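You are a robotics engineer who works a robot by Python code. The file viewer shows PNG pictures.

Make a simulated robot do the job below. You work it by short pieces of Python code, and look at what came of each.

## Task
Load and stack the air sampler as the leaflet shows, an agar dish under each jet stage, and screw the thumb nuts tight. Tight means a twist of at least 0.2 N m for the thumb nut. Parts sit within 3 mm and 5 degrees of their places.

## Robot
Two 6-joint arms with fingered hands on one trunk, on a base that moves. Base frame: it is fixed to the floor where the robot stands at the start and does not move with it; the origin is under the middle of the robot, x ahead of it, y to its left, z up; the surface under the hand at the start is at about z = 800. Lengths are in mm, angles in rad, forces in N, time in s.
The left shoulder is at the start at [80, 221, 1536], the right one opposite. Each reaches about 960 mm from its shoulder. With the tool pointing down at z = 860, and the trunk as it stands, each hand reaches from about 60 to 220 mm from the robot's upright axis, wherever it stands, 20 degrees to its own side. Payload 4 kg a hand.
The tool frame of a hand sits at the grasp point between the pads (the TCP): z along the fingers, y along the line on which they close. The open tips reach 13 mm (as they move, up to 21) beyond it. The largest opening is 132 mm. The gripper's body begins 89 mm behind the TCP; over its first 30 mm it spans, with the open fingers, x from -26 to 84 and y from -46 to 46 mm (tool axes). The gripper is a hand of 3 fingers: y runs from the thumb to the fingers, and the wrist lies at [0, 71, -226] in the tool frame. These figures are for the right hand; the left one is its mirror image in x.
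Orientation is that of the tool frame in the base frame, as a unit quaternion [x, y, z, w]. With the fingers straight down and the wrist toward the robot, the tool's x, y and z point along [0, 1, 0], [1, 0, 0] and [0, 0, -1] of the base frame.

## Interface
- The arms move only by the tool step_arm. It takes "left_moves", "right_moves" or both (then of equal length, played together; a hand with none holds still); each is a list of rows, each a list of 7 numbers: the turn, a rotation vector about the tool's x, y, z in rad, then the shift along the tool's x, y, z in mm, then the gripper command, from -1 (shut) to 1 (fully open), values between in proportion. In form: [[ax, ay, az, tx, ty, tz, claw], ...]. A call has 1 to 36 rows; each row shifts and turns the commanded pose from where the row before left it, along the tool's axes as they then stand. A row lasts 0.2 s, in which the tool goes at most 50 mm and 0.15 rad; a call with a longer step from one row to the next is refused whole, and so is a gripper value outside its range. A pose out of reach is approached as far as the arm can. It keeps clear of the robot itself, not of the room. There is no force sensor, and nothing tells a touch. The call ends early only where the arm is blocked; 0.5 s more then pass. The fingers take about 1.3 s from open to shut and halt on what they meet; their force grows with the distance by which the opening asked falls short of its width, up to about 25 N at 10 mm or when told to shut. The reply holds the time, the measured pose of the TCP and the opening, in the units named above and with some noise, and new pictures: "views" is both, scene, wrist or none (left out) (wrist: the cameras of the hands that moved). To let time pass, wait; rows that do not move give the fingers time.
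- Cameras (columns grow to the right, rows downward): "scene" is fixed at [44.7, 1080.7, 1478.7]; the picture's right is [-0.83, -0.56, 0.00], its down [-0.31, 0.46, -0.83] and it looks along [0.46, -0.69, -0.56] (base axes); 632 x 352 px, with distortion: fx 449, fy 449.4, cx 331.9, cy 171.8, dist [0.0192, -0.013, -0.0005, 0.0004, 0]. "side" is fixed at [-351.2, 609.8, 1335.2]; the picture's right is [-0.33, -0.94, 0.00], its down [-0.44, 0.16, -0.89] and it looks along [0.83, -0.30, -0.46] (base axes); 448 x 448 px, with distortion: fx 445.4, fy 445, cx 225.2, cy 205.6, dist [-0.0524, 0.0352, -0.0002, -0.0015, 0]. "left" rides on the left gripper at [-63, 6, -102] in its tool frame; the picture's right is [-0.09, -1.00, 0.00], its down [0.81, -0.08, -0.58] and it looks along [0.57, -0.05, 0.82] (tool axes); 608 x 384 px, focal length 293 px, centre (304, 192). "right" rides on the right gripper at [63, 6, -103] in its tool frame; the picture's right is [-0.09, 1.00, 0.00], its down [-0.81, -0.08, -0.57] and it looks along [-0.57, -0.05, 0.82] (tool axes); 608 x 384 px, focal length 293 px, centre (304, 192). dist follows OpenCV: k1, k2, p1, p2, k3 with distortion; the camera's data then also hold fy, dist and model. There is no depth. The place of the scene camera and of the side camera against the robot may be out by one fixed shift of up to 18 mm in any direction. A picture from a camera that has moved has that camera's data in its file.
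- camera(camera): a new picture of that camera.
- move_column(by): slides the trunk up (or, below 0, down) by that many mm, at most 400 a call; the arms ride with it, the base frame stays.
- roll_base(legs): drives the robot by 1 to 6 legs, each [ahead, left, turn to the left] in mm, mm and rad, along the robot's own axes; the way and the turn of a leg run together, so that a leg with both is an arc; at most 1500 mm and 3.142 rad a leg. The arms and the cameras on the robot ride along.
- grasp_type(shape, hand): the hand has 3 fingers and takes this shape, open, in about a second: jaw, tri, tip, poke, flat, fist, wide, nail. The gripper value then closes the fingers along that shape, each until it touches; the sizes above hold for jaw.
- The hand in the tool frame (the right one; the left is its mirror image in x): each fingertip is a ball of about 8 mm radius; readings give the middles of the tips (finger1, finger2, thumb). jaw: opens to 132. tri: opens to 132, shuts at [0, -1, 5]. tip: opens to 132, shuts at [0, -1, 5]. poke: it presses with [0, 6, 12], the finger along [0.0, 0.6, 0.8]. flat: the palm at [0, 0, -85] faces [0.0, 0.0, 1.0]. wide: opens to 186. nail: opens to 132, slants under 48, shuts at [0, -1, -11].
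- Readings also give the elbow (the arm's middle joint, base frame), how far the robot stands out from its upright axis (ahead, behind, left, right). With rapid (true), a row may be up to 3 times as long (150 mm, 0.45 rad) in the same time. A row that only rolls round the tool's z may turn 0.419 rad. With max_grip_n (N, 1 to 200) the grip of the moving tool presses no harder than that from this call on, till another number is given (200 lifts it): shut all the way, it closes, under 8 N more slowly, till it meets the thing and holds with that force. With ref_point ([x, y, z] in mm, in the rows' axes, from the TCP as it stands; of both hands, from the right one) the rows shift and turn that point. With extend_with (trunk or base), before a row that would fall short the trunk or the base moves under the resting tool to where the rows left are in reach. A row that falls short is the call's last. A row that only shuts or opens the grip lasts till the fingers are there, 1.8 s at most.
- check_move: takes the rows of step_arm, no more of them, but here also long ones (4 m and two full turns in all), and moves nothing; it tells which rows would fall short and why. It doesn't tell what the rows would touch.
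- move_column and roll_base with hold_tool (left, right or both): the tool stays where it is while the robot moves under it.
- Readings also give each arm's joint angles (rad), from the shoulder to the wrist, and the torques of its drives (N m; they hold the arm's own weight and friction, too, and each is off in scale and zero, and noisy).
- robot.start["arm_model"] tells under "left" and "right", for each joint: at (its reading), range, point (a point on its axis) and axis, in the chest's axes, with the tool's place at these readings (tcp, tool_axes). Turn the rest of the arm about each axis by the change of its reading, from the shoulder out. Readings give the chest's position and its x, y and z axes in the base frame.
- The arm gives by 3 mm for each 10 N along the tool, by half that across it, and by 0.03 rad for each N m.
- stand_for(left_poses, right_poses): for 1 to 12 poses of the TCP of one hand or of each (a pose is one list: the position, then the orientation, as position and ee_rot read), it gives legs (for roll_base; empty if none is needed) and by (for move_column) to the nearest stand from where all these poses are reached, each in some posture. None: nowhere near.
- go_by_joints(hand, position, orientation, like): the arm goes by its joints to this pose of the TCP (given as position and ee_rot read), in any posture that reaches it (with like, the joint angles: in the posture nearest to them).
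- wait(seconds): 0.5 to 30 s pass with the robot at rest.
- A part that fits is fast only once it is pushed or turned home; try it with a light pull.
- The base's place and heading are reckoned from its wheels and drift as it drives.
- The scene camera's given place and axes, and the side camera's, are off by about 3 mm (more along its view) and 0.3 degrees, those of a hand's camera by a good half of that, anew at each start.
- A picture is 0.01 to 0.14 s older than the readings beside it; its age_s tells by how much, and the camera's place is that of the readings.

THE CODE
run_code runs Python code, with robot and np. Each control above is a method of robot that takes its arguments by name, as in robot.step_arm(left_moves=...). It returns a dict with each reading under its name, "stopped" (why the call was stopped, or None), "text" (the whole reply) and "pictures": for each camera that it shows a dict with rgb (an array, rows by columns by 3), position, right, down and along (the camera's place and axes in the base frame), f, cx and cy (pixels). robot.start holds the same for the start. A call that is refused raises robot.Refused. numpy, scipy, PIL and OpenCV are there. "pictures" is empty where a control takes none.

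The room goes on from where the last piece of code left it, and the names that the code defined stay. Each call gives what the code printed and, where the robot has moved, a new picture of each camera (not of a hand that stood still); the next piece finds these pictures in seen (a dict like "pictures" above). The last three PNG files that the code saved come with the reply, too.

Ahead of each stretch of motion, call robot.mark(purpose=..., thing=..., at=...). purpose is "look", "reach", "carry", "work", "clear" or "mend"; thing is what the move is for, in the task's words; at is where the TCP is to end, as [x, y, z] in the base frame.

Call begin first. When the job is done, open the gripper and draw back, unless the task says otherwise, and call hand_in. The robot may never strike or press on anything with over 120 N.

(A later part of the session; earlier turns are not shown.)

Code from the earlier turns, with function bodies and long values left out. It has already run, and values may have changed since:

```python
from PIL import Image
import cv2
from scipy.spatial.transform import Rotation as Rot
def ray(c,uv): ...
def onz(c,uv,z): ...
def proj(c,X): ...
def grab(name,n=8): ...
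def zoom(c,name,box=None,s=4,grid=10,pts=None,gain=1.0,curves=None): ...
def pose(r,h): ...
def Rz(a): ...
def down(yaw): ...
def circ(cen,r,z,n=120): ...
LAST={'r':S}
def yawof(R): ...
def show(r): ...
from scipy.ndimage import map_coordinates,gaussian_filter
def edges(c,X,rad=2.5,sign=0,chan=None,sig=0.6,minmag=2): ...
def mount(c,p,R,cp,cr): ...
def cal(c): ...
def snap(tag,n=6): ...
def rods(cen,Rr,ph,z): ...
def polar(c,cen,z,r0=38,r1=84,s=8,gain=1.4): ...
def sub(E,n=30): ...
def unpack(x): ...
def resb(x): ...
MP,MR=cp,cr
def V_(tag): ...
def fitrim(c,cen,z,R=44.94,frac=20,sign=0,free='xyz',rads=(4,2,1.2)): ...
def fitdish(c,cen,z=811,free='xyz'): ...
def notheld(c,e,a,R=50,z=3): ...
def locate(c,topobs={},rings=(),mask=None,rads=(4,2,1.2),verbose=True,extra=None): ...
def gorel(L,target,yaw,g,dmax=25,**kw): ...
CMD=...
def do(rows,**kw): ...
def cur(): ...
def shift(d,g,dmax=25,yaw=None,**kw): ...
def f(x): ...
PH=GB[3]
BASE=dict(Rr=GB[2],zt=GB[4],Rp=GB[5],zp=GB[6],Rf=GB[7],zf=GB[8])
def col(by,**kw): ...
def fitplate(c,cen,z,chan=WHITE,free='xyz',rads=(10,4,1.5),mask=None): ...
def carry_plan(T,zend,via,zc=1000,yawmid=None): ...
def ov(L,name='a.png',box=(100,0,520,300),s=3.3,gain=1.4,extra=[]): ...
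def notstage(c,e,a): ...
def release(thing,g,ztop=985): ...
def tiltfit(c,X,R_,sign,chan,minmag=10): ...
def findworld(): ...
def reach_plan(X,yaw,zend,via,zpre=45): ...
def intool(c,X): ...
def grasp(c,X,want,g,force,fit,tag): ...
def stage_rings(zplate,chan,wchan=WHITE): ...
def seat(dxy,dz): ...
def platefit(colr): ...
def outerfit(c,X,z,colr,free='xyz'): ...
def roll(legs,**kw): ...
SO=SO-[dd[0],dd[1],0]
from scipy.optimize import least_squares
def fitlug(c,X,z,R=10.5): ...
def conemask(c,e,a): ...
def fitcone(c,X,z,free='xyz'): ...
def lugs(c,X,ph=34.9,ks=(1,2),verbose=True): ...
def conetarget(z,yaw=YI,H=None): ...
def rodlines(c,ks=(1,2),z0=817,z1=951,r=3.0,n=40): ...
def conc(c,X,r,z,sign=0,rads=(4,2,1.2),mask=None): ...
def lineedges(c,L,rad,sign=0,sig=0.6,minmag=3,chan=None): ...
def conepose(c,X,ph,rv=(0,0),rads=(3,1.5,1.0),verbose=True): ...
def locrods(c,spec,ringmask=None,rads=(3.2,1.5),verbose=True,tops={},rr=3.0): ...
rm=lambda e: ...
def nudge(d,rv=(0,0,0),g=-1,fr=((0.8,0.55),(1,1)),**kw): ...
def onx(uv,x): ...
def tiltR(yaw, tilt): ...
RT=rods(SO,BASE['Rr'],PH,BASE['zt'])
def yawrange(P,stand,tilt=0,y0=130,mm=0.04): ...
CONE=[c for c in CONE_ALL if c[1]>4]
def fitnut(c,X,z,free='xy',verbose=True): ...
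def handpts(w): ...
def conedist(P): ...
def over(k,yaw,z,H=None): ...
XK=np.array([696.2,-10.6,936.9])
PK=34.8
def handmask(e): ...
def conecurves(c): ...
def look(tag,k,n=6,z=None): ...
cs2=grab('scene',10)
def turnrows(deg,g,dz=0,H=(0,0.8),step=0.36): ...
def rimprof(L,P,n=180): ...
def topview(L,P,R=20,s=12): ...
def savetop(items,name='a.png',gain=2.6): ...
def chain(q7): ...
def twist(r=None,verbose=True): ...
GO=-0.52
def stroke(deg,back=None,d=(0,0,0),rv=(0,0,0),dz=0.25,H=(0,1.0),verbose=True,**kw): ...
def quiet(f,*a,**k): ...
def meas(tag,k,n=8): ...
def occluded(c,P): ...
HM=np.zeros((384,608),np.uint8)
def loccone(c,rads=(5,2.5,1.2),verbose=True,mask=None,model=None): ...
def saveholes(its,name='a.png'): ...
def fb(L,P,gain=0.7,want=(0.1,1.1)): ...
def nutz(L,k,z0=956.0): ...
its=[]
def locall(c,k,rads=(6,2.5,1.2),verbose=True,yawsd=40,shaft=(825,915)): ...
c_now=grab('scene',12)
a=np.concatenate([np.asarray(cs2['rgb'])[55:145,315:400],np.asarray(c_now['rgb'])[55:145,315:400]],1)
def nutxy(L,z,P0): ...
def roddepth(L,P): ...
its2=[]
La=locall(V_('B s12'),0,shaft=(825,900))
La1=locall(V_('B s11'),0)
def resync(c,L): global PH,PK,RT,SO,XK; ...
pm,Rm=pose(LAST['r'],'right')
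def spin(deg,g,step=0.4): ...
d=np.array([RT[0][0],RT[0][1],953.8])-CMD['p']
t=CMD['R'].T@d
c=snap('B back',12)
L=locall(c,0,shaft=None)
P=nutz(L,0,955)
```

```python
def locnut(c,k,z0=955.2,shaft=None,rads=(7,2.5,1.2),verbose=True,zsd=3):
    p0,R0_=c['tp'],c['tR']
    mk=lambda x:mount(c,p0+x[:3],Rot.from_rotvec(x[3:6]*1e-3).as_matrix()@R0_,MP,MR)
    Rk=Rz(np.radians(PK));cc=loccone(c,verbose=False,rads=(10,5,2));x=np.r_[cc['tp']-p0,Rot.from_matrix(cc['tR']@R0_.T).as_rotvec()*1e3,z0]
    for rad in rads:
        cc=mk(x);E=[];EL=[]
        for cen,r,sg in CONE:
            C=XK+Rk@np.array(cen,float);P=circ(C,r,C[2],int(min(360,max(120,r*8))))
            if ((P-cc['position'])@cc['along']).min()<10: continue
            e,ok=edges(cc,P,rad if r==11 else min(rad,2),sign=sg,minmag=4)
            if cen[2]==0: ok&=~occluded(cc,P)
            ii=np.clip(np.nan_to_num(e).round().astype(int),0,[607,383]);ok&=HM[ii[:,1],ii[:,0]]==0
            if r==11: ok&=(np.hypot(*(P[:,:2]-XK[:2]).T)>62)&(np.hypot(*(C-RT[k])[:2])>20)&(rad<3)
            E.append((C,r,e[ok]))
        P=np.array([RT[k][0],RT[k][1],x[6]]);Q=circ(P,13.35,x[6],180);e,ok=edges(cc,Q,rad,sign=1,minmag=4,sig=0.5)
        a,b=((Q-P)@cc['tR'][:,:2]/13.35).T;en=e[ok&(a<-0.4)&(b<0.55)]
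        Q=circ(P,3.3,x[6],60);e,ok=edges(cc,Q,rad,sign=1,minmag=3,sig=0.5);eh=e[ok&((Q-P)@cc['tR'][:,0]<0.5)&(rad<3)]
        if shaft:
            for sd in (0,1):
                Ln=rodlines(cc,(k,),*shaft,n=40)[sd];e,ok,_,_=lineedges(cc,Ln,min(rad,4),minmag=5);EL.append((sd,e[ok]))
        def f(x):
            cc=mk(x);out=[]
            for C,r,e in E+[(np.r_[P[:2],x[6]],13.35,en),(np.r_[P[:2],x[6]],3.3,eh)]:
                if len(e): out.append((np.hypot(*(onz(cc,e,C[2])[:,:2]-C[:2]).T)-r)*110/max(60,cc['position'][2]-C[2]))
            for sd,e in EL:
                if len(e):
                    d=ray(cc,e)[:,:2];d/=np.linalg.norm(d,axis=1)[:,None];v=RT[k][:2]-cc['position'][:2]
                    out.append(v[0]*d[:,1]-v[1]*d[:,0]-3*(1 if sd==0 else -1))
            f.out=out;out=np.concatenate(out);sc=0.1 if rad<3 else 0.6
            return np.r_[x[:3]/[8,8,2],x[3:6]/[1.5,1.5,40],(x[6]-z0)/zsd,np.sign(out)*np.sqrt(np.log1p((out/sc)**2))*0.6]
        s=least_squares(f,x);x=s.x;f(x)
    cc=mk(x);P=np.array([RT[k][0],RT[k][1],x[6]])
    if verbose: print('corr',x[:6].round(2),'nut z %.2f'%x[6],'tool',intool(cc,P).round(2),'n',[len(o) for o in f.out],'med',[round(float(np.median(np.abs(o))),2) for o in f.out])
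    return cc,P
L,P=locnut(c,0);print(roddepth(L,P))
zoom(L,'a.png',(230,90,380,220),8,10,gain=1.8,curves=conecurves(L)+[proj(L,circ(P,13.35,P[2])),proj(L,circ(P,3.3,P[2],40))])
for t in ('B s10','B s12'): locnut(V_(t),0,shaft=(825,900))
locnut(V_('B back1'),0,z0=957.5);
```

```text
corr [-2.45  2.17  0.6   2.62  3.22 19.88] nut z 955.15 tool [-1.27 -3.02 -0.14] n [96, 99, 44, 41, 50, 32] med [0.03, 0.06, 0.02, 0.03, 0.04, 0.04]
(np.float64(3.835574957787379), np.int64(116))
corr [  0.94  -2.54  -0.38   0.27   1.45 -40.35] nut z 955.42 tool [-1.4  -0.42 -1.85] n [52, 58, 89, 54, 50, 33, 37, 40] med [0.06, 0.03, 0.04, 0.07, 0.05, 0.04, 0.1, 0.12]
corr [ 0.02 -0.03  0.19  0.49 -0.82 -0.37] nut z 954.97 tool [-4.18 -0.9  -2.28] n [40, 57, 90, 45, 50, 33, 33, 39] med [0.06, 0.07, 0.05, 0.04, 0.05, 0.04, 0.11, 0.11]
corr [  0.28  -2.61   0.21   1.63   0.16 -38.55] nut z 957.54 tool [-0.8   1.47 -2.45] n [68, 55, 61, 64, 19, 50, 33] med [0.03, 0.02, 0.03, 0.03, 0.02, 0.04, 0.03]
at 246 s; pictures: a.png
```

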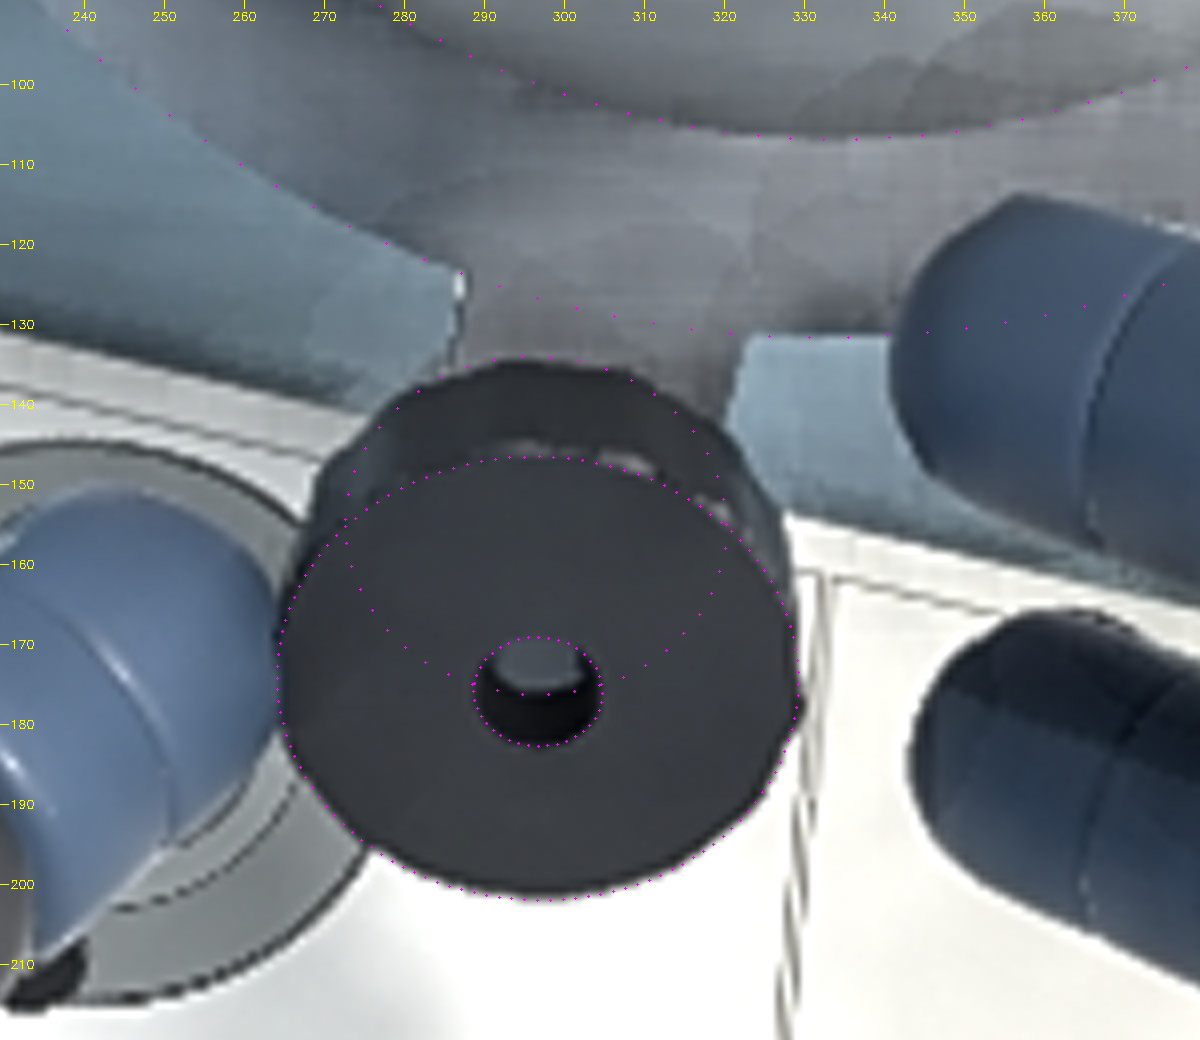

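```python
resync(c,L)
def meas(tag,k,n=10,shaft=None,z0=955.0):
    c=quiet(snap,tag,n);L,P=locnut(c,k,z0,shaft,verbose=False);r=LAST['r']
    dy=(yawof(L['tR'])-yawof(c['tR'])+180)%360-180
    print(tag,'t %.1f z %.2f'%(r['time'],P[2]),'depth %.2f'%roddepth(L,P)[0],'tool',intool(L,P).round(2),'twist %.2f'%twist(r,False),'yaw %.2f lag %.2f sampler %.2f'%(yawof(c['tR']),(yawof(c['tR'])-yawof(CMD['R'])+180)%360-180,-dy),(c['tp']-L['tp']).round(1),'tips',np.array(r['right_fingertips'])[:,:2].tolist(),r['stopped'] or '')
    L['c']=c;return L,P
e=intool(L,P)-[0,0.6,-1.4]
do([[0,0,0,*map(float,e),GO],[0,0,0,0,0,0,GO],[0,0,0,0,0,0,-1]],views='none',max_grip_n=15)
HB=[meas('B t0',0)]
quiet(do,spin(40,-1,0.25),views='none');HB.append(meas('B t1',0))
savetop(HB)
```

```text
SO [696.96 -12.35   0.  ] PH 31.45 RT [[755.7, 23.6, 951.2], [636.5, 20.5, 951.2], [698.7, -81.1, 951.2]]
t 247.6 stop None p [756.7  23.5 953.5] yaw 139.80 z [ 0.  0. -1.] w 20.4 tips [[11.3, 15.4, 4.6], [-12.3, 17.2, 4.8], [-0.1, -18.6, 4.0]] 
 q [0.927, -0.012, 0.0, 1.613, -0.447, -1.044, -2.405] tq [-0.75, 10.11, 1.49, 7.93, -0.01, 0.47, 0.09] chest [109.1, 185.8, 1581.4]
 meas-cmd [-0.1 -0.9  1. ] [ 0.      0.     -0.0035]
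B t0 t 247.6 z 955.13 depth 3.83 tool [-0.01  0.54 -2.53] twist -0.09 yaw 139.84 lag -0.16 sampler -0.30 [ 0.3 -0.  -0.1] tips [[11.3, 15.4], [-12.3, 17.2], [-0.1, -18.6]] 
B t1 t 248.8 z 955.13 depth 3.85 tool [-0.05  0.89 -2.52] twist -0.05 yaw 99.81 lag -0.19 sampler -0.22 [ 0.1 -0.4  0.4] tips [[11.3, 15.4], [-12.3, 17.2], [0.2, -18.5]]
at 249 s; pictures: scene, right, side, a.png
```

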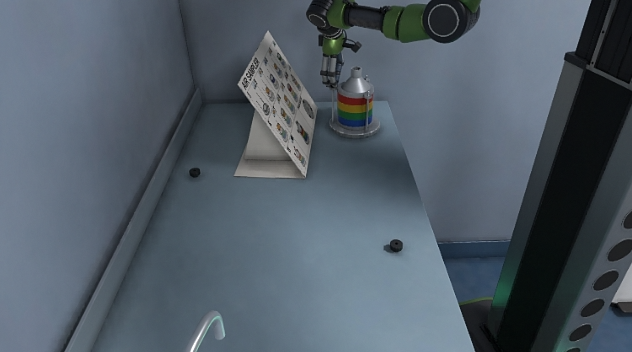

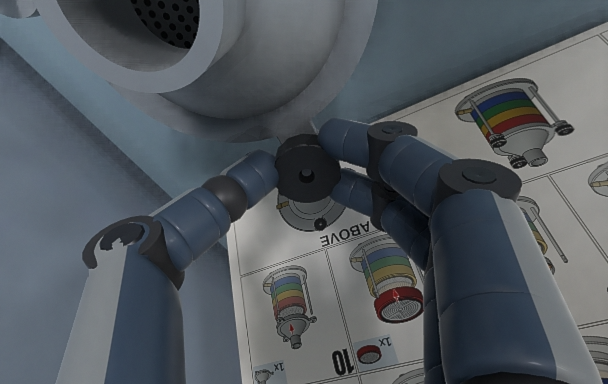

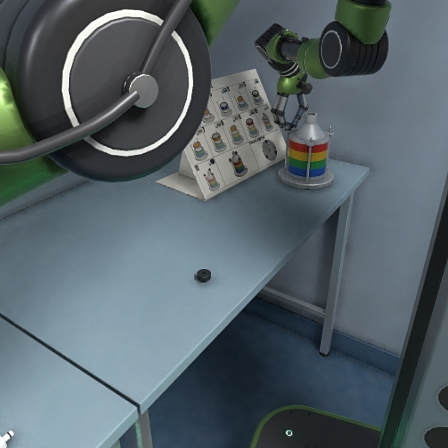

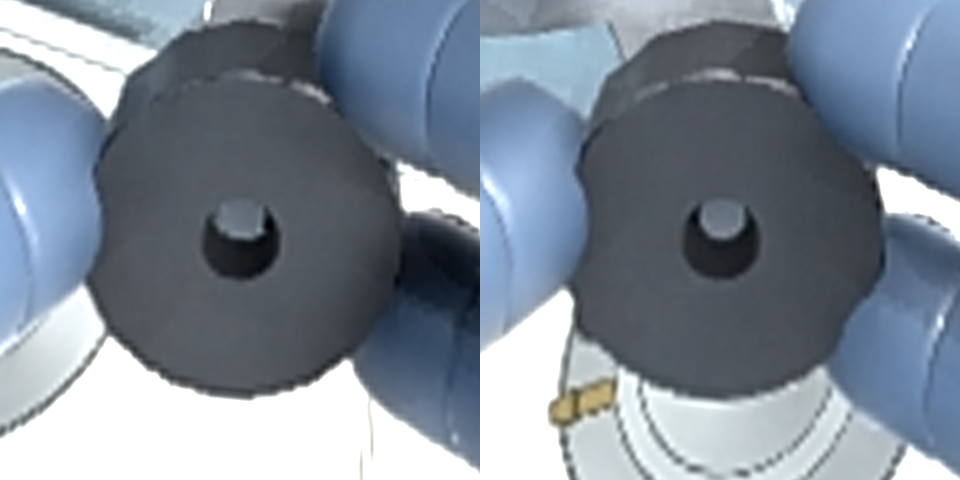

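```python
def regrip(back,L,P,want=(0,0.6,-2.0),gain=(0.8,0.8,0.5),**kw):
    e=(intool(L,P)-want)*gain
    rows=[[0,0,0,0,0,0,GO]]+spin(-back,GO);e=Rz(np.radians(back))@e
    rows[-1][3:6]=[float(v) for v in Rz(rows[-1][2]/2)@e]
    return rows+[[0,0,0,0,0,0,-1]]
quiet(do,spin(40,-1,0.25),views='none');HB.append(meas('B t2',0,shaft=(825,900)))
savetop(HB[-3:])
```

```text
B t2 t 250.1 z 955.43 depth 3.42 tool [ 0.37  0.82 -2.7 ] twist 0.18 yaw 60.14 lag 0.14 sampler -0.09 [-0.2  0.8  0.1] tips [[11.3, 15.4], [-12.3, 17.2], [0.2, -18.5]]
at 250 s; pictures: scene, right, side, a.png
```

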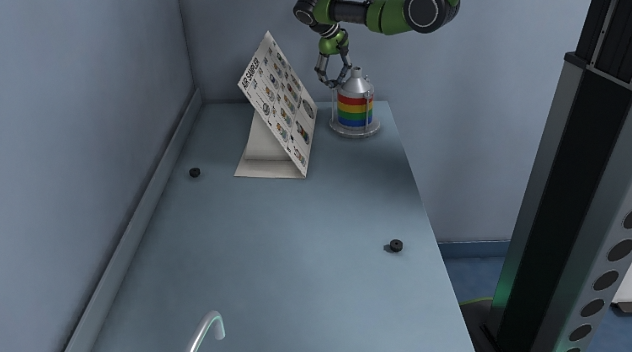

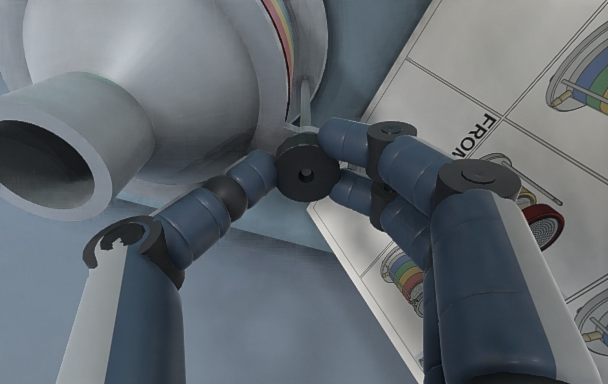

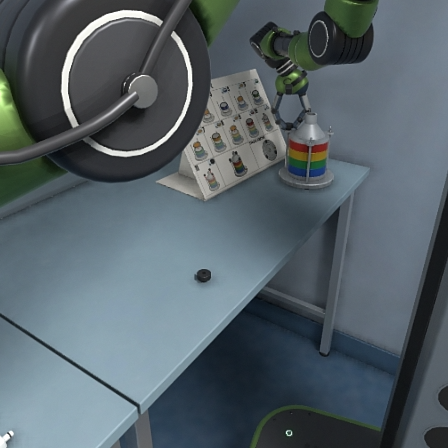

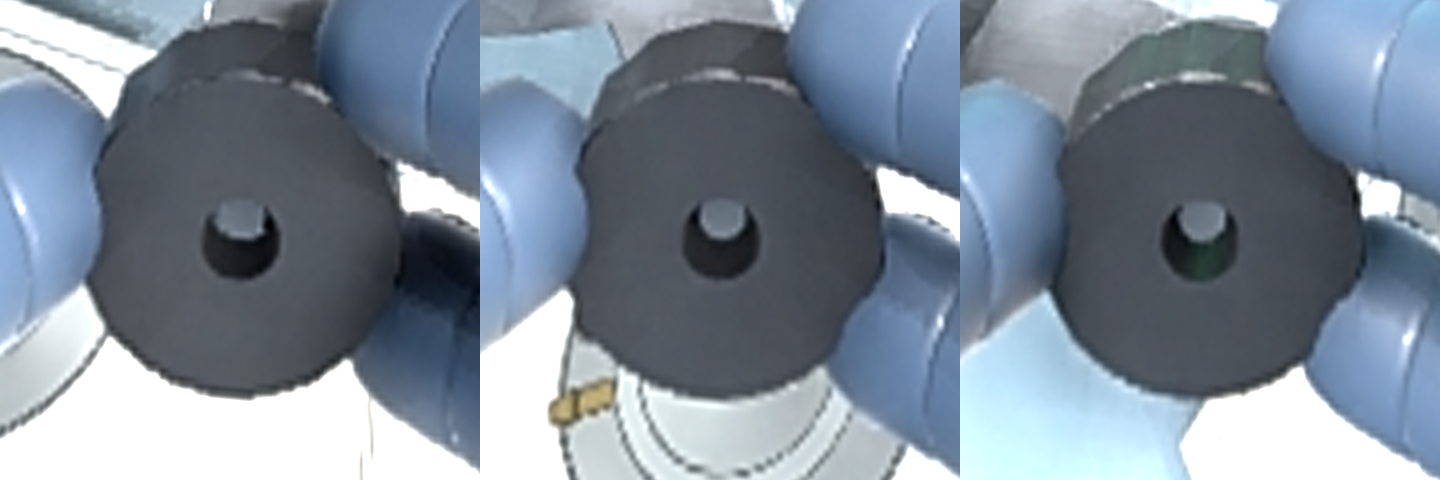

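```python
quiet(do,regrip(90,*HB[-1],want=(0,0.8,-2.3))+spin(45,-1,0.27),views='none');HB.append(meas('B t3',0))
savetop(HB[-3:])
```

```text
B t3 t 255.1 z 954.96 depth 3.50 tool [ 0.23 -0.07 -1.87] twist -0.02 yaw 105.08 lag 0.08 sampler -0.13 [ 0.5 -0.1 -0. ] tips [[12.5, 14.4], [-12.0, 16.0], [-0.1, -18.4]]
at 255 s; pictures: scene, right, side, a.png
```

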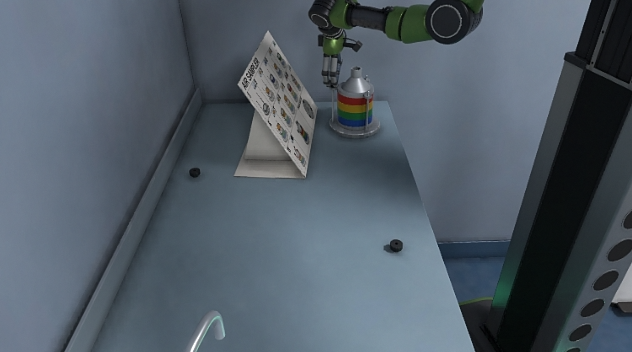

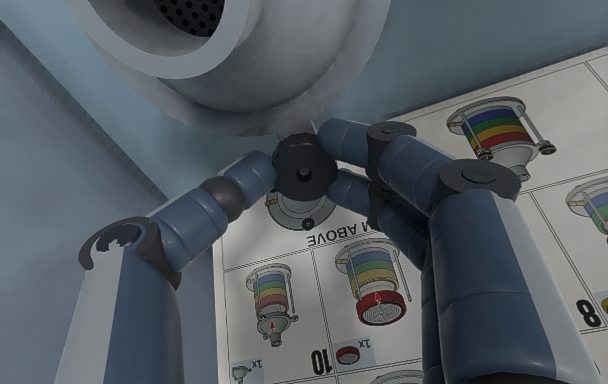

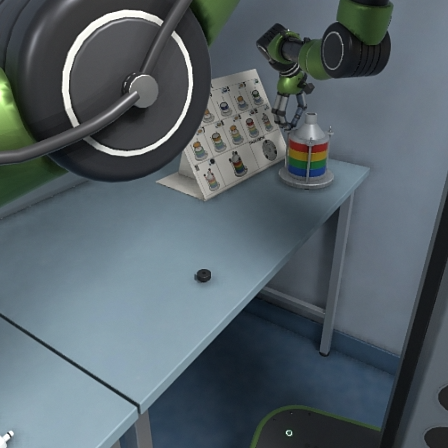

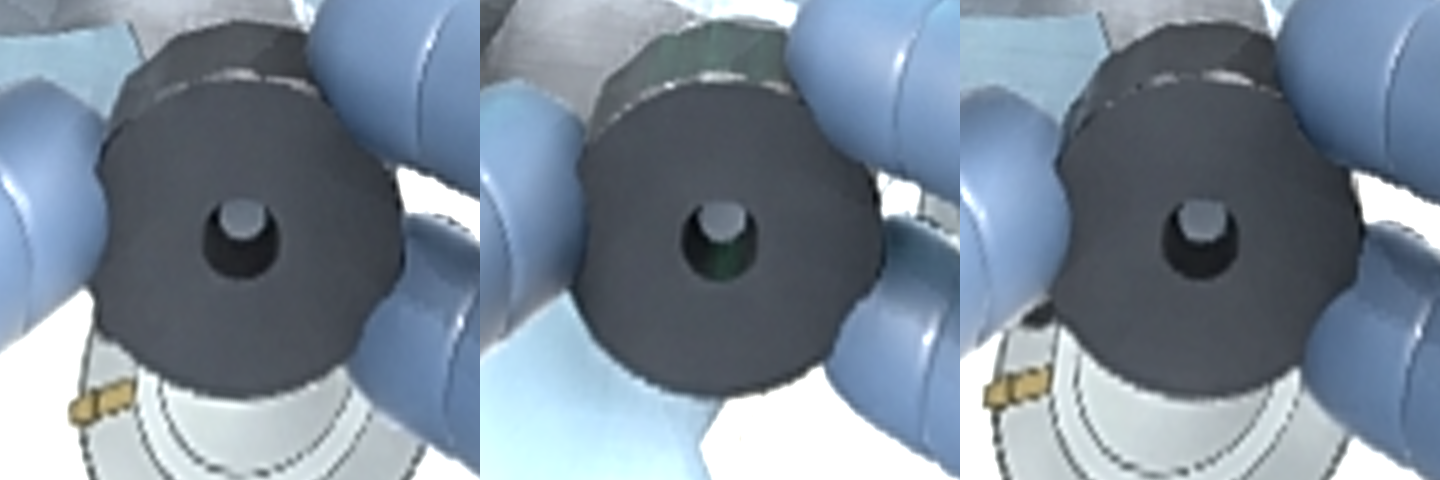

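```python
def samp(L): return -((yawof(L['tR'])-yawof(L['c']['tR'])+180)%360-180)
def alarm(L,P,base=0.0):
    r=LAST['r'];t=np.array(r['right_fingertips'])
    return twist(r,False)-base>0.17 or abs(samp(L))>0.7 or t[1,1]-t[0,1]>3.6 or abs(intool(L,P)[0])>1.5 or r['stopped']
for i in range(5):
    if yawof(CMD['R'])>90:
        quiet(do,spin(45,-1,0.27),views='none');HB.append(meas('B u%d'%i,0,shaft=(825,900)));b=0.13
    else:
        quiet(do,regrip(90,*HB[-1],want=(0,0.8,-2.3))+spin(45,-1,0.27),views='none');HB.append(meas('B u%d'%i,0));b=0
    if alarm(*HB[-1],b): break
savetop(HB[-3:])
cs=grab('side',20);zoom(cs,'c.png',(275,115,303,140),24,5,gain=1.3)
```

```text
B u0 t 256.2 z 955.05 depth 3.34 tool [ 0.78  0.11 -1.68] twist 0.13 yaw 60.15 lag 0.15 sampler -0.44 [-0.2 -0.1 -0. ] tips [[12.0, 15.1], [-12.0, 16.0], [-0.1, -18.4]] 
B u1 t 260.0 z 954.75 depth 3.33 tool [ 0.16  0.33 -0.97] twist 0.12 yaw 104.85 lag -0.15 sampler -0.41 [ 0.6 -1.1 -0.1] tips [[12.0, 15.1], [-11.5, 15.9], [0.0, -17.7]] 
B u2 t 261.2 z 954.83 depth 2.94 tool [ 0.4   0.57 -1.22] twist 0.15 yaw 60.20 lag 0.20 sampler -0.12 [-0.2  0.6  0.3] tips [[12.0, 15.1], [-11.5, 15.9], [0.0, -17.7]] 
B u3 t 265.9 z 954.50 depth 2.79 tool [-0.44 -0.75 -1.25] twist 0.07 yaw 104.83 lag -0.17 sampler -0.38 [ 0.2  0.8 -0.9] tips [[12.2, 12.7], [-11.5, 15.9], [-0.2, -19.7]] 
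B u4 t 267.2 z 954.77 depth 2.75 tool [ 0.2  -0.16 -1.7 ] twist 0.13 yaw 59.69 lag -0.31 sampler -0.14 [-0.9  0.3  0. ] tips [[11.9, 14.6], [-11.5, 15.9], [0.0, -19.3]]
at 267 s; pictures: scene, right, side, a.png, c.png
```

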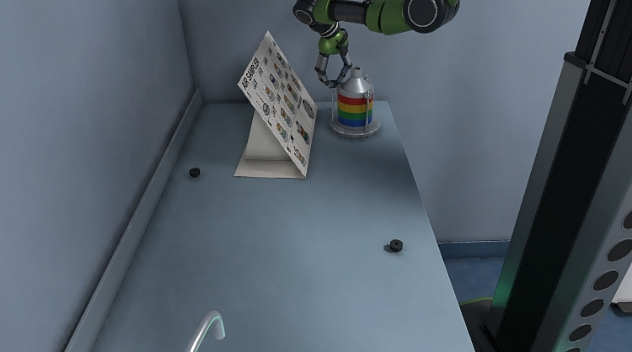

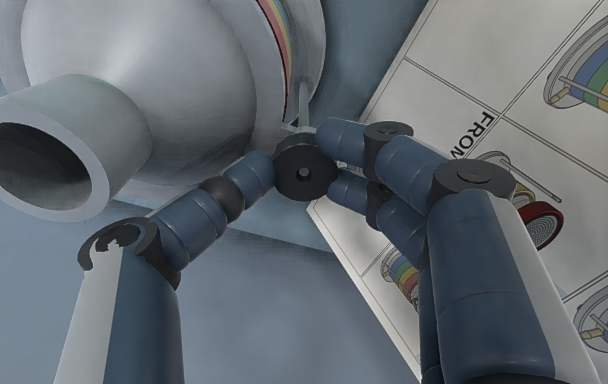

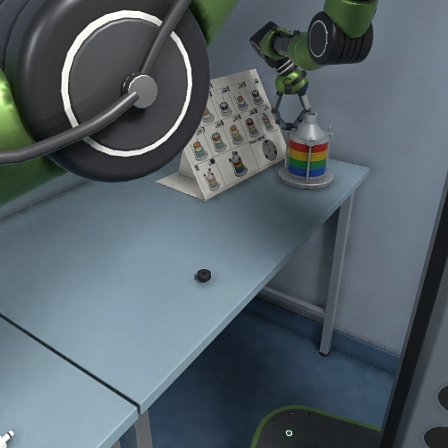

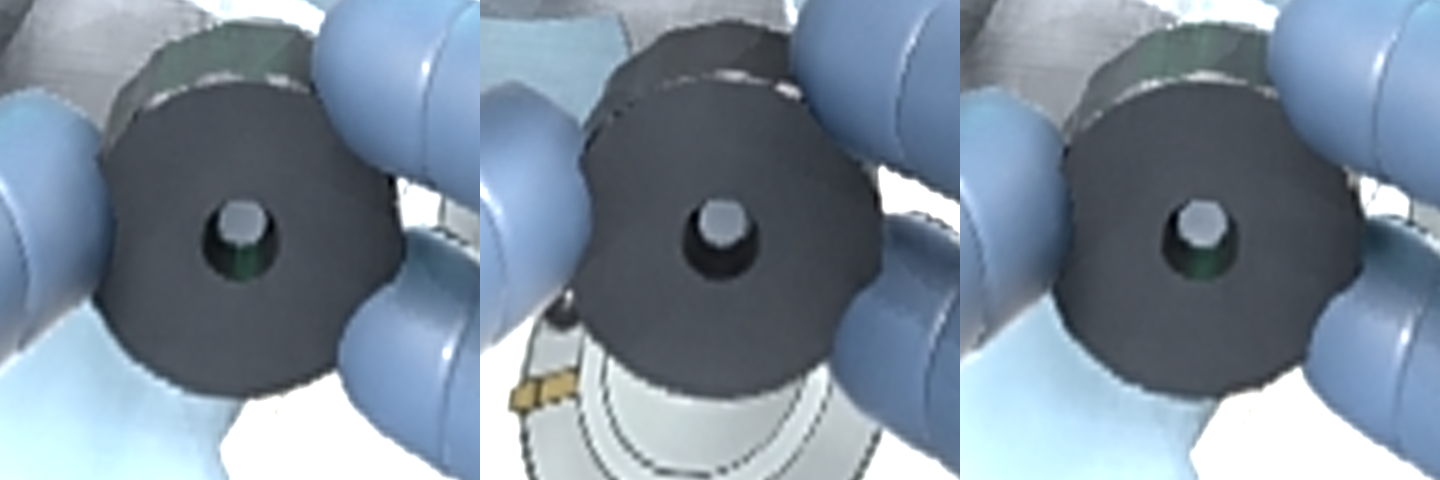

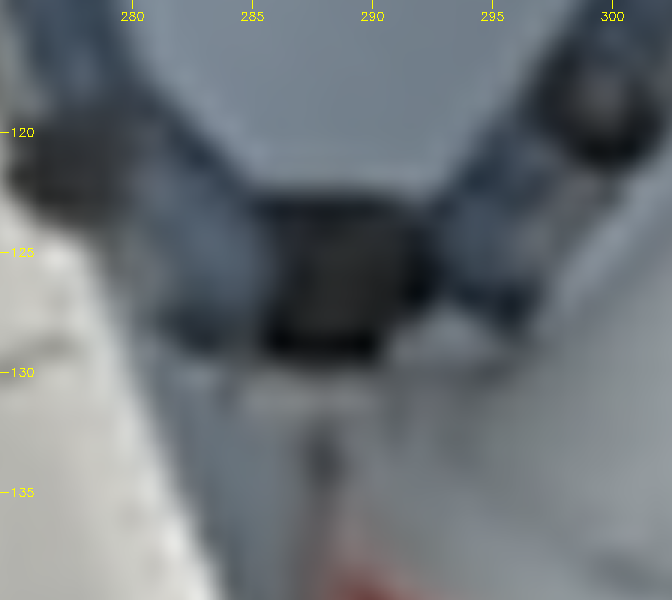

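```python
for i in range(6):
    if yawof(CMD['R'])>90:
        quiet(do,spin(45,-1,0.27),views='none');HB.append(meas('B v%d'%i,0,shaft=(825,900),z0=954.3));b=0.13
    else:
        quiet(do,regrip(90,*HB[-1],want=(0,0.8,-2.3))+spin(45,-1,0.27),views='none');HB.append(meas('B v%d'%i,0,z0=954.3));b=0
    if alarm(*HB[-1],b): break
savetop(HB[-3:])
cs=grab('side',20);zoom(cs,'c.png',(275,115,303,140),24,5,gain=1.3)
```

```text
B v0 t 271.2 z 954.39 depth 2.55 tool [-0.86 -0.65 -1.33] twist 0.08 yaw 104.72 lag -0.28 sampler -0.37 [-0.6 -0.4  0.5] tips [[11.7, 12.6], [-11.5, 15.9], [0.1, -20.3]] 
B v1 t 272.4 z 954.87 depth 2.52 tool [-0.22  0.35 -1.77] twist 0.13 yaw 59.83 lag -0.17 sampler -0.09 [-0.4 -0.  -0.5] tips [[12.4, 14.2], [-11.5, 15.9], [0.1, -19.5]] 
B v2 t 276.6 z 954.15 depth 2.41 tool [-3.93 -0.78 -2.61] twist 0.06 yaw 104.84 lag -0.16 sampler -0.64 [-1.1 -0.6 -0.3] tips [[11.7, 7.9], [-12.0, 16.7], [0.3, -19.8]]
at 277 s; pictures: scene, right, side, a.png, c.png
```

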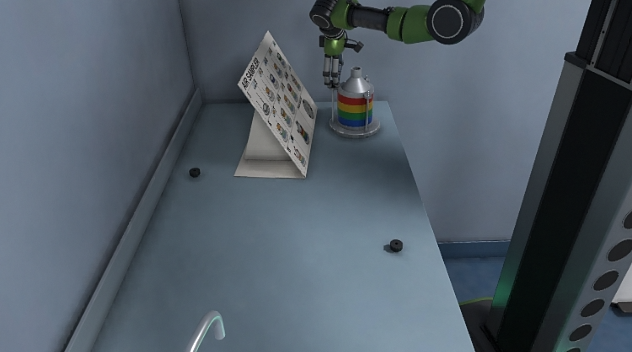

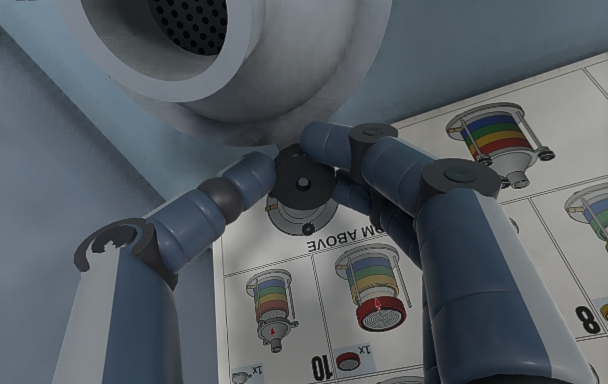

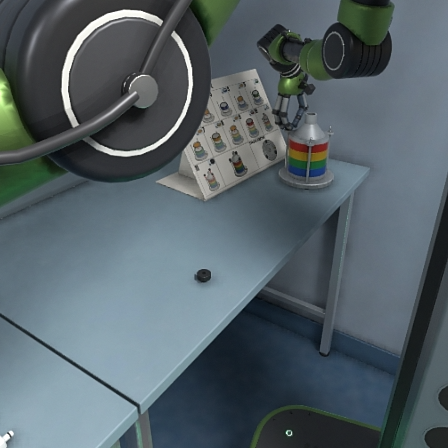

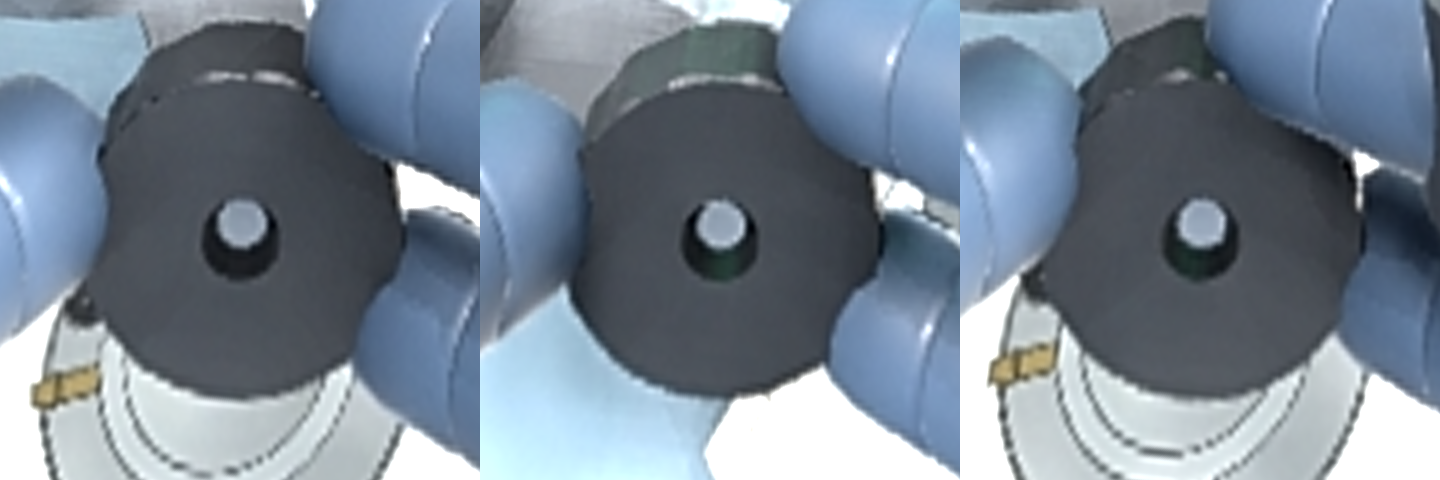

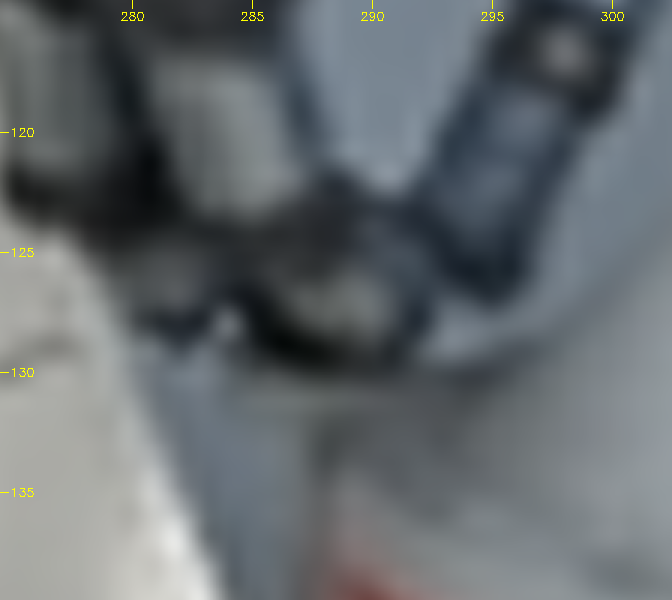

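```python
show(LAST['r']);twist();print('meas-cmd',(pose(LAST['r'],'right')[0]-CMD['p']).round(1))
for L,P in HB:
    c=L['c'];print(c['tag'],'tcp-rod',(L['tp']-RT[0]).round(2),'tilt',(L['tR'][:,2]*1e3).round(1)[:2],'tq',c['tq'][[0,1,3,4,5,6]],'tipz',c['tips'][:,2])
def ribs(L,P):
    # lower silhouette of the disc on the camera side, as radius against hand angle
    z=P[2]-11.0;Q=circ(P,13.7,z,360);e,ok=edges(L,Q,2.5,sign=1,minmag=3,sig=0.5);D=(onz(L,e,z)-P)@L['tR']
    a=np.degrees(np.arctan2(D[:,1],D[:,0]));r=np.hypot(D[:,0],D[:,1]);m=ok&(a>-70)&(a<15);o=np.argsort(a[m]);return a[m][o],r[m][o]
im=np.full((130*6,900,3),255,np.uint8)
for i,(L,P) in enumerate(HB[-6:]):
    a,r=ribs(L,P)
    for x,y in zip(a,r): cv2.circle(im,(int((x+72)*10),int(130*i+65-(y-13.7)*70)),2,(0,0,0),-1)
    cv2.putText(im,L['tag'],(5,130*i+20),0,0.6,(255,0,0),1)
Image.fromarray(im).save('a.png')
```

```text
t 276.6 stop None p [751.3  22.4 950.8] yaw 104.82 z [-0.0025  0.0037 -1.    ] w 20.6 tips [[11.7, 7.9, 4.2], [-12.0, 16.7, 4.8], [0.3, -19.8, 1.6]] 
 q [0.867, 0.075, 0.0, 1.51, -0.672, -1.407, -1.798] tq [-0.43, 15.71, 0.86, 9.23, -0.83, 1.3, 0.57] chest [107.7, 185.5, 1581.2]
dtau [-0.43  1.2   0.5 ] M [ 0.78 -1.13 -0.29] weights [-0.09 -0.39  0.98] twist 0.06 Fx~-5.0
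meas-cmd [-3.4 -1.5 -0.5]
B t0 tcp-rod [ 0.42 -0.35  1.41] tilt [ 1.2 -0.3] tq [-7.500e-01  1.011e+01  7.930e+00 -1.000e-02  4.700e-01  9.000e-02] tipz [4.6 4.8 4. ]
B t1 tcp-rod [ 0.1  -0.88  1.42] tilt [-2.4  1.6] tq [-1.000e-02  1.463e+01  7.560e+00 -3.300e-01  5.800e-01  2.300e-01] tipz [4.6 4.8 3.1]
B t2 tcp-rod [-0.09 -0.9   1.54] tilt [-1.1 -1.1] tq [ 0.57 18.14  8.4  -0.95  0.39  0.54] tipz [4.6 4.8 3.1]
B t3 tcp-rod [0.2  0.14 1.9 ] tilt [-0.3  4.4] tq [ 0.7  13.41  8.21 -0.83  0.52  0.17] tipz [4.8 3.6 3.2]
B u0 tcp-rod [ 0.62 -0.48  2.18] tilt [-1.8 -0. ] tq [ 1.29 17.59  8.38 -1.43 -0.06  0.4 ] tipz [4.4 3.6 3.2]
B u1 tcp-rod [ 0.24 -0.28  2.58] tilt [-1.6  1.7] tq [-0.2  13.69  7.39 -0.62  0.04  0.15] tipz [4.4 5.4 3.3]
B u2 tcp-rod [ 0.07 -0.69  2.42] tilt [5.  0.8] tq [ 0.49 15.7   6.67 -0.92 -0.3   0.25] tipz [4.4 5.4 3.3]
B u3 tcp-rod [-0.62  0.61  2.07] tilt [-1.9  2.9] tq [ 8.600e-01  1.182e+01  7.190e+00 -1.250e+00 -9.000e-02 -1.000e-02] tipz [4.9 5.4 2.3]
B u4 tcp-rod [0.25 0.04 1.87] tilt [-1.8  2.3] tq [ 3.19 14.16  6.73 -1.94 -0.49  0.33] tipz [5.5 5.4 3. ]
B v0 tcp-rod [-1.    0.41  1.87] tilt [0.3 2.2] tq [ 0.98 11.83  7.48 -1.31 -0.42 -0.14] tipz [4.8 5.4 3.4]
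B v1 tcp-rod [-0.36 -0.18  1.91] tilt [-1.2  4.4] tq [ 1.5  14.44  5.75 -1.77 -0.86  0.17] tipz [4.8 5.4 2.6]
B v2 tcp-rod [-4.   -0.28  0.35] tilt [-2.3  6. ] tq [-0.43 15.71  9.23 -0.83  1.3   0.57] tipz [4.2 4.8 1.6]
at 277 s; pictures: a.png
```

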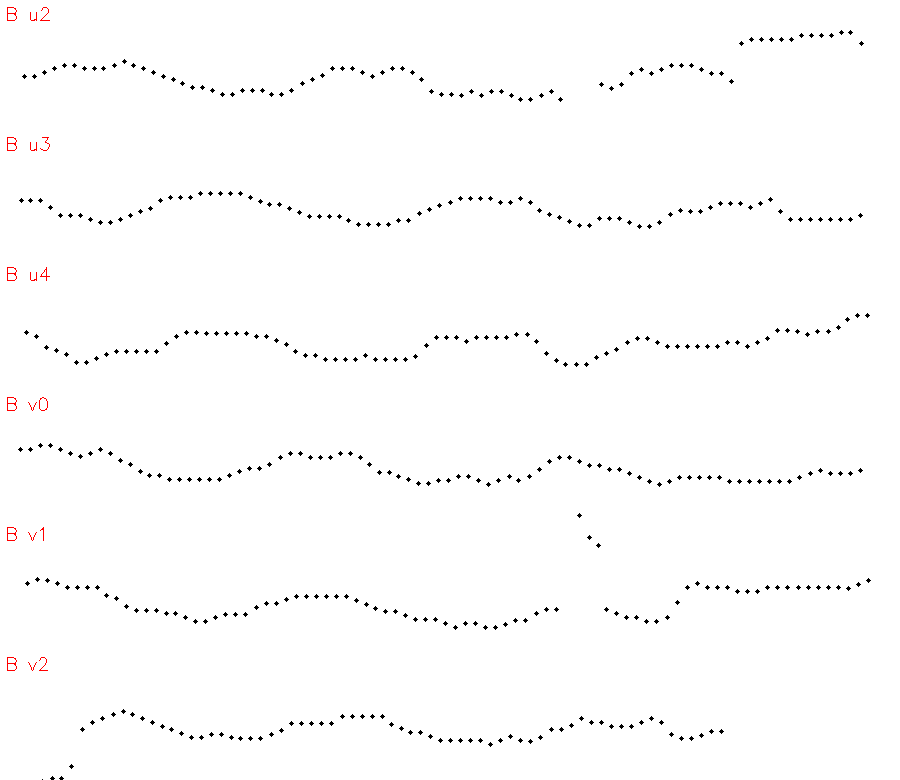

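```python
robot.mark(purpose='mend',thing='thumb nut',at=[float(v) for v in CMD['p']])
do([[0,0,0,0,0,0,GO]]+spin(-17,GO),views='none')
L,P=meas('B open',0,z0=954.2)
r=robot.grasp_type(shape='tip',hand='right');LAST['r']=r;show(r)
c=snap('tip open',6);zoom(c,'a.png',None,2,20,gain=1.5)
```

```text
t 278.6 stop None p [755.4  21.  953.1] yaw 121.80 z [ 8.0e-04  4.4e-03 -1.0e+00] w 27.2 tips [[11.3, 14.2, 3.6], [-11.7, 22.0, 4.8], [-0.1, -20.5, 1.6]] 
 q [0.894, 0.028, 0.0, 1.569, -0.593, -1.22, -2.068] tq [0.36, 10.8, 1.1, 7.77, -0.28, 0.61, 0.14] chest [107.9, 185.5, 1581.3]
 meas-cmd [ 0.7 -2.9  1.8] [ 0.0044 -0.0008 -0.0036]
B open t 278.6 z 954.15 depth 2.58 tool [-1.46 -0.23 -0.69] twist -0.08 yaw 121.77 lag -0.23 sampler -0.56 [ 0.4 -1.5 -0.3] tips [[11.3, 14.2], [-11.7, 22.0], [-0.1, -20.5]] 
t 279.5 stop None p [755.7  21.  953. ] yaw 121.80 z [ 0.0022  0.0069 -1.    ] w 131.5 tips [[12.1, 71.2, 6.0], [-12.6, 72.7, 5.8], [-0.2, -73.8, 4.6]] 
 q [0.894, 0.028, 0.0, 1.569, -0.593, -1.22, -2.066] tq [0.01, 10.53, 0.56, 7.35, -0.32, 0.24, 0.08] chest [108.0, 185.5, 1581.3]
tcp est [755.   21.4 953.1] z [ 0.0014  0.0058 -1.    ] yaw 121.74
at 280 s; pictures: scene, right, side, a.png
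```

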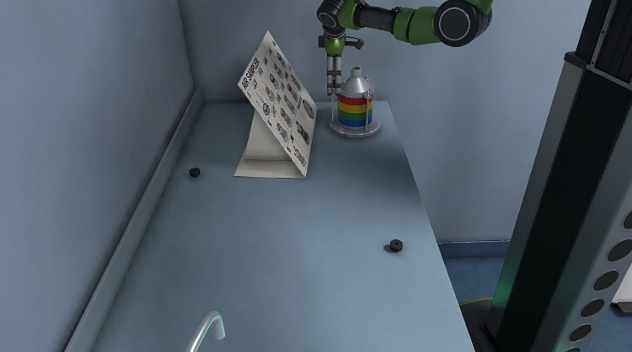

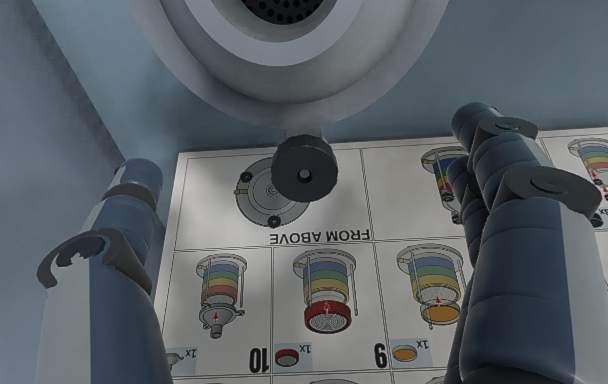

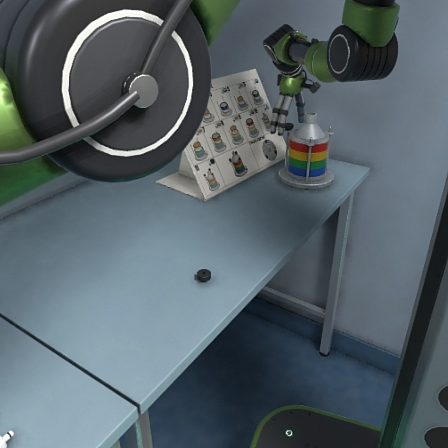

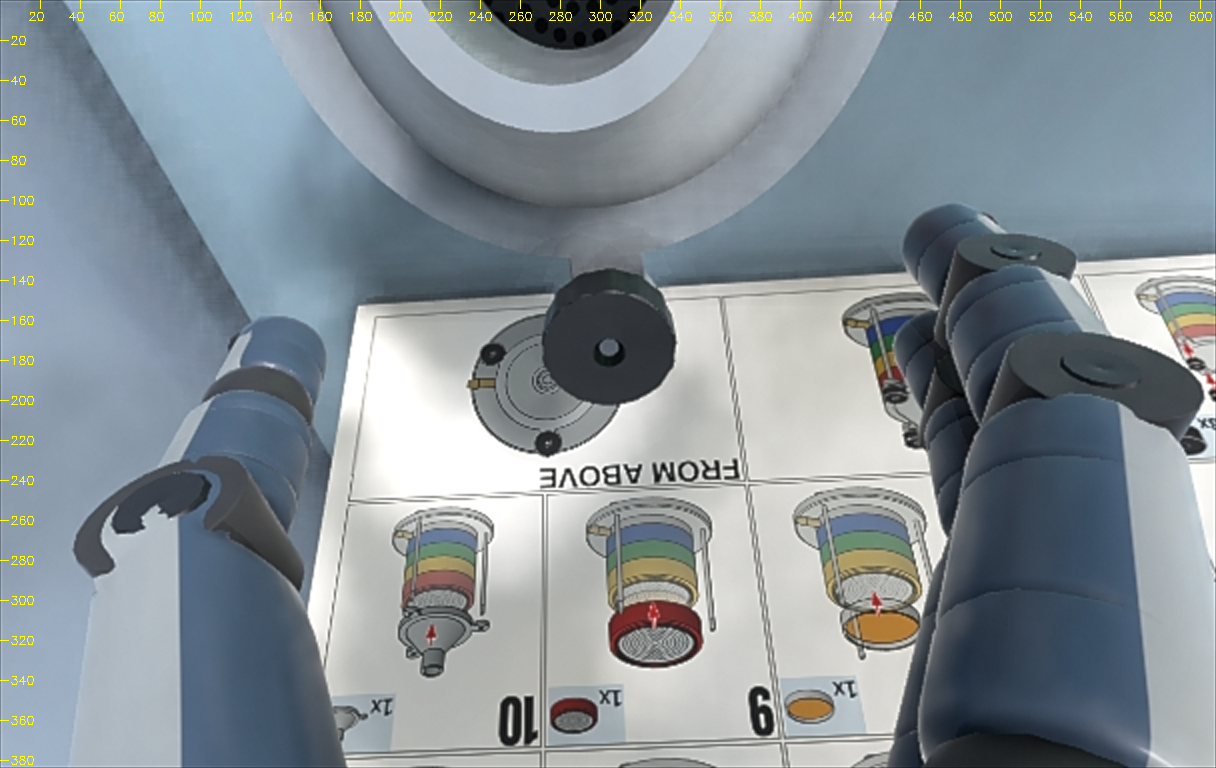

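```python
L,P=meas('B open2',0,z0=954.2)
e=intool(L,P)-[0,0.5,-1.3]
pm,Rm=pose(LAST['r'],'right');CMD['p']=(pm+L['c']['tp'])/2
rv=L['tR'].T@np.cross(L['tR'][:,2],[0,0,-1.]);print(rv)
do([[float(rv[0]),float(rv[1]),0,*map(float,e),-0.4],[0,0,0,0,0,0,-0.45]],views='none')
CMD['R']=down(yawof(CMD['R']))
L,P=meas('B pre',0,z0=954.2);zoom(L,'a.png',None,2,20,gain=1.5)
```

```text
B open2 t 279.5 z 953.95 depth 2.47 tool [-1.38 -0.06 -0.59] twist 0.00 yaw 121.74 lag -0.26 sampler -0.49 [ 0.6 -1.4 -0.3] tips [[12.1, 71.2], [-12.6, 72.7], [-0.2, -73.8]] 
[ 4.24660793e-03  1.43324928e-02 -1.01837384e-21]
t 281.6 stop None p [757.3  23.1 953.8] yaw 121.80 z [-0.0096 -0.0173 -0.9998] w 36.1 tips [[12.1, 25.2, 4.6], [-11.2, 25.2, 4.9], [0.2, -27.2, 3.8]] 
 q [0.88, 0.038, 0.0, 1.555, -0.616, -1.234, -2.059] tq [-0.15, 11.96, 1.29, 7.58, -0.4, 0.21, 0.09] chest [108.1, 185.5, 1581.3]
 meas-cmd [0.5 1.6 1.5] [-0.0061 -0.0003 -0.0035]
B pre t 281.6 z 953.99 depth 2.78 tool [-0.2   0.05 -0.7 ] twist 0.04 yaw 121.81 lag -0.19 sampler -0.37 [ 0.8 -0.7  0.7] tips [[12.1, 25.2], [-11.2, 25.2], [0.2, -27.2]]
at 282 s; pictures: scene, right, side, a.png
```

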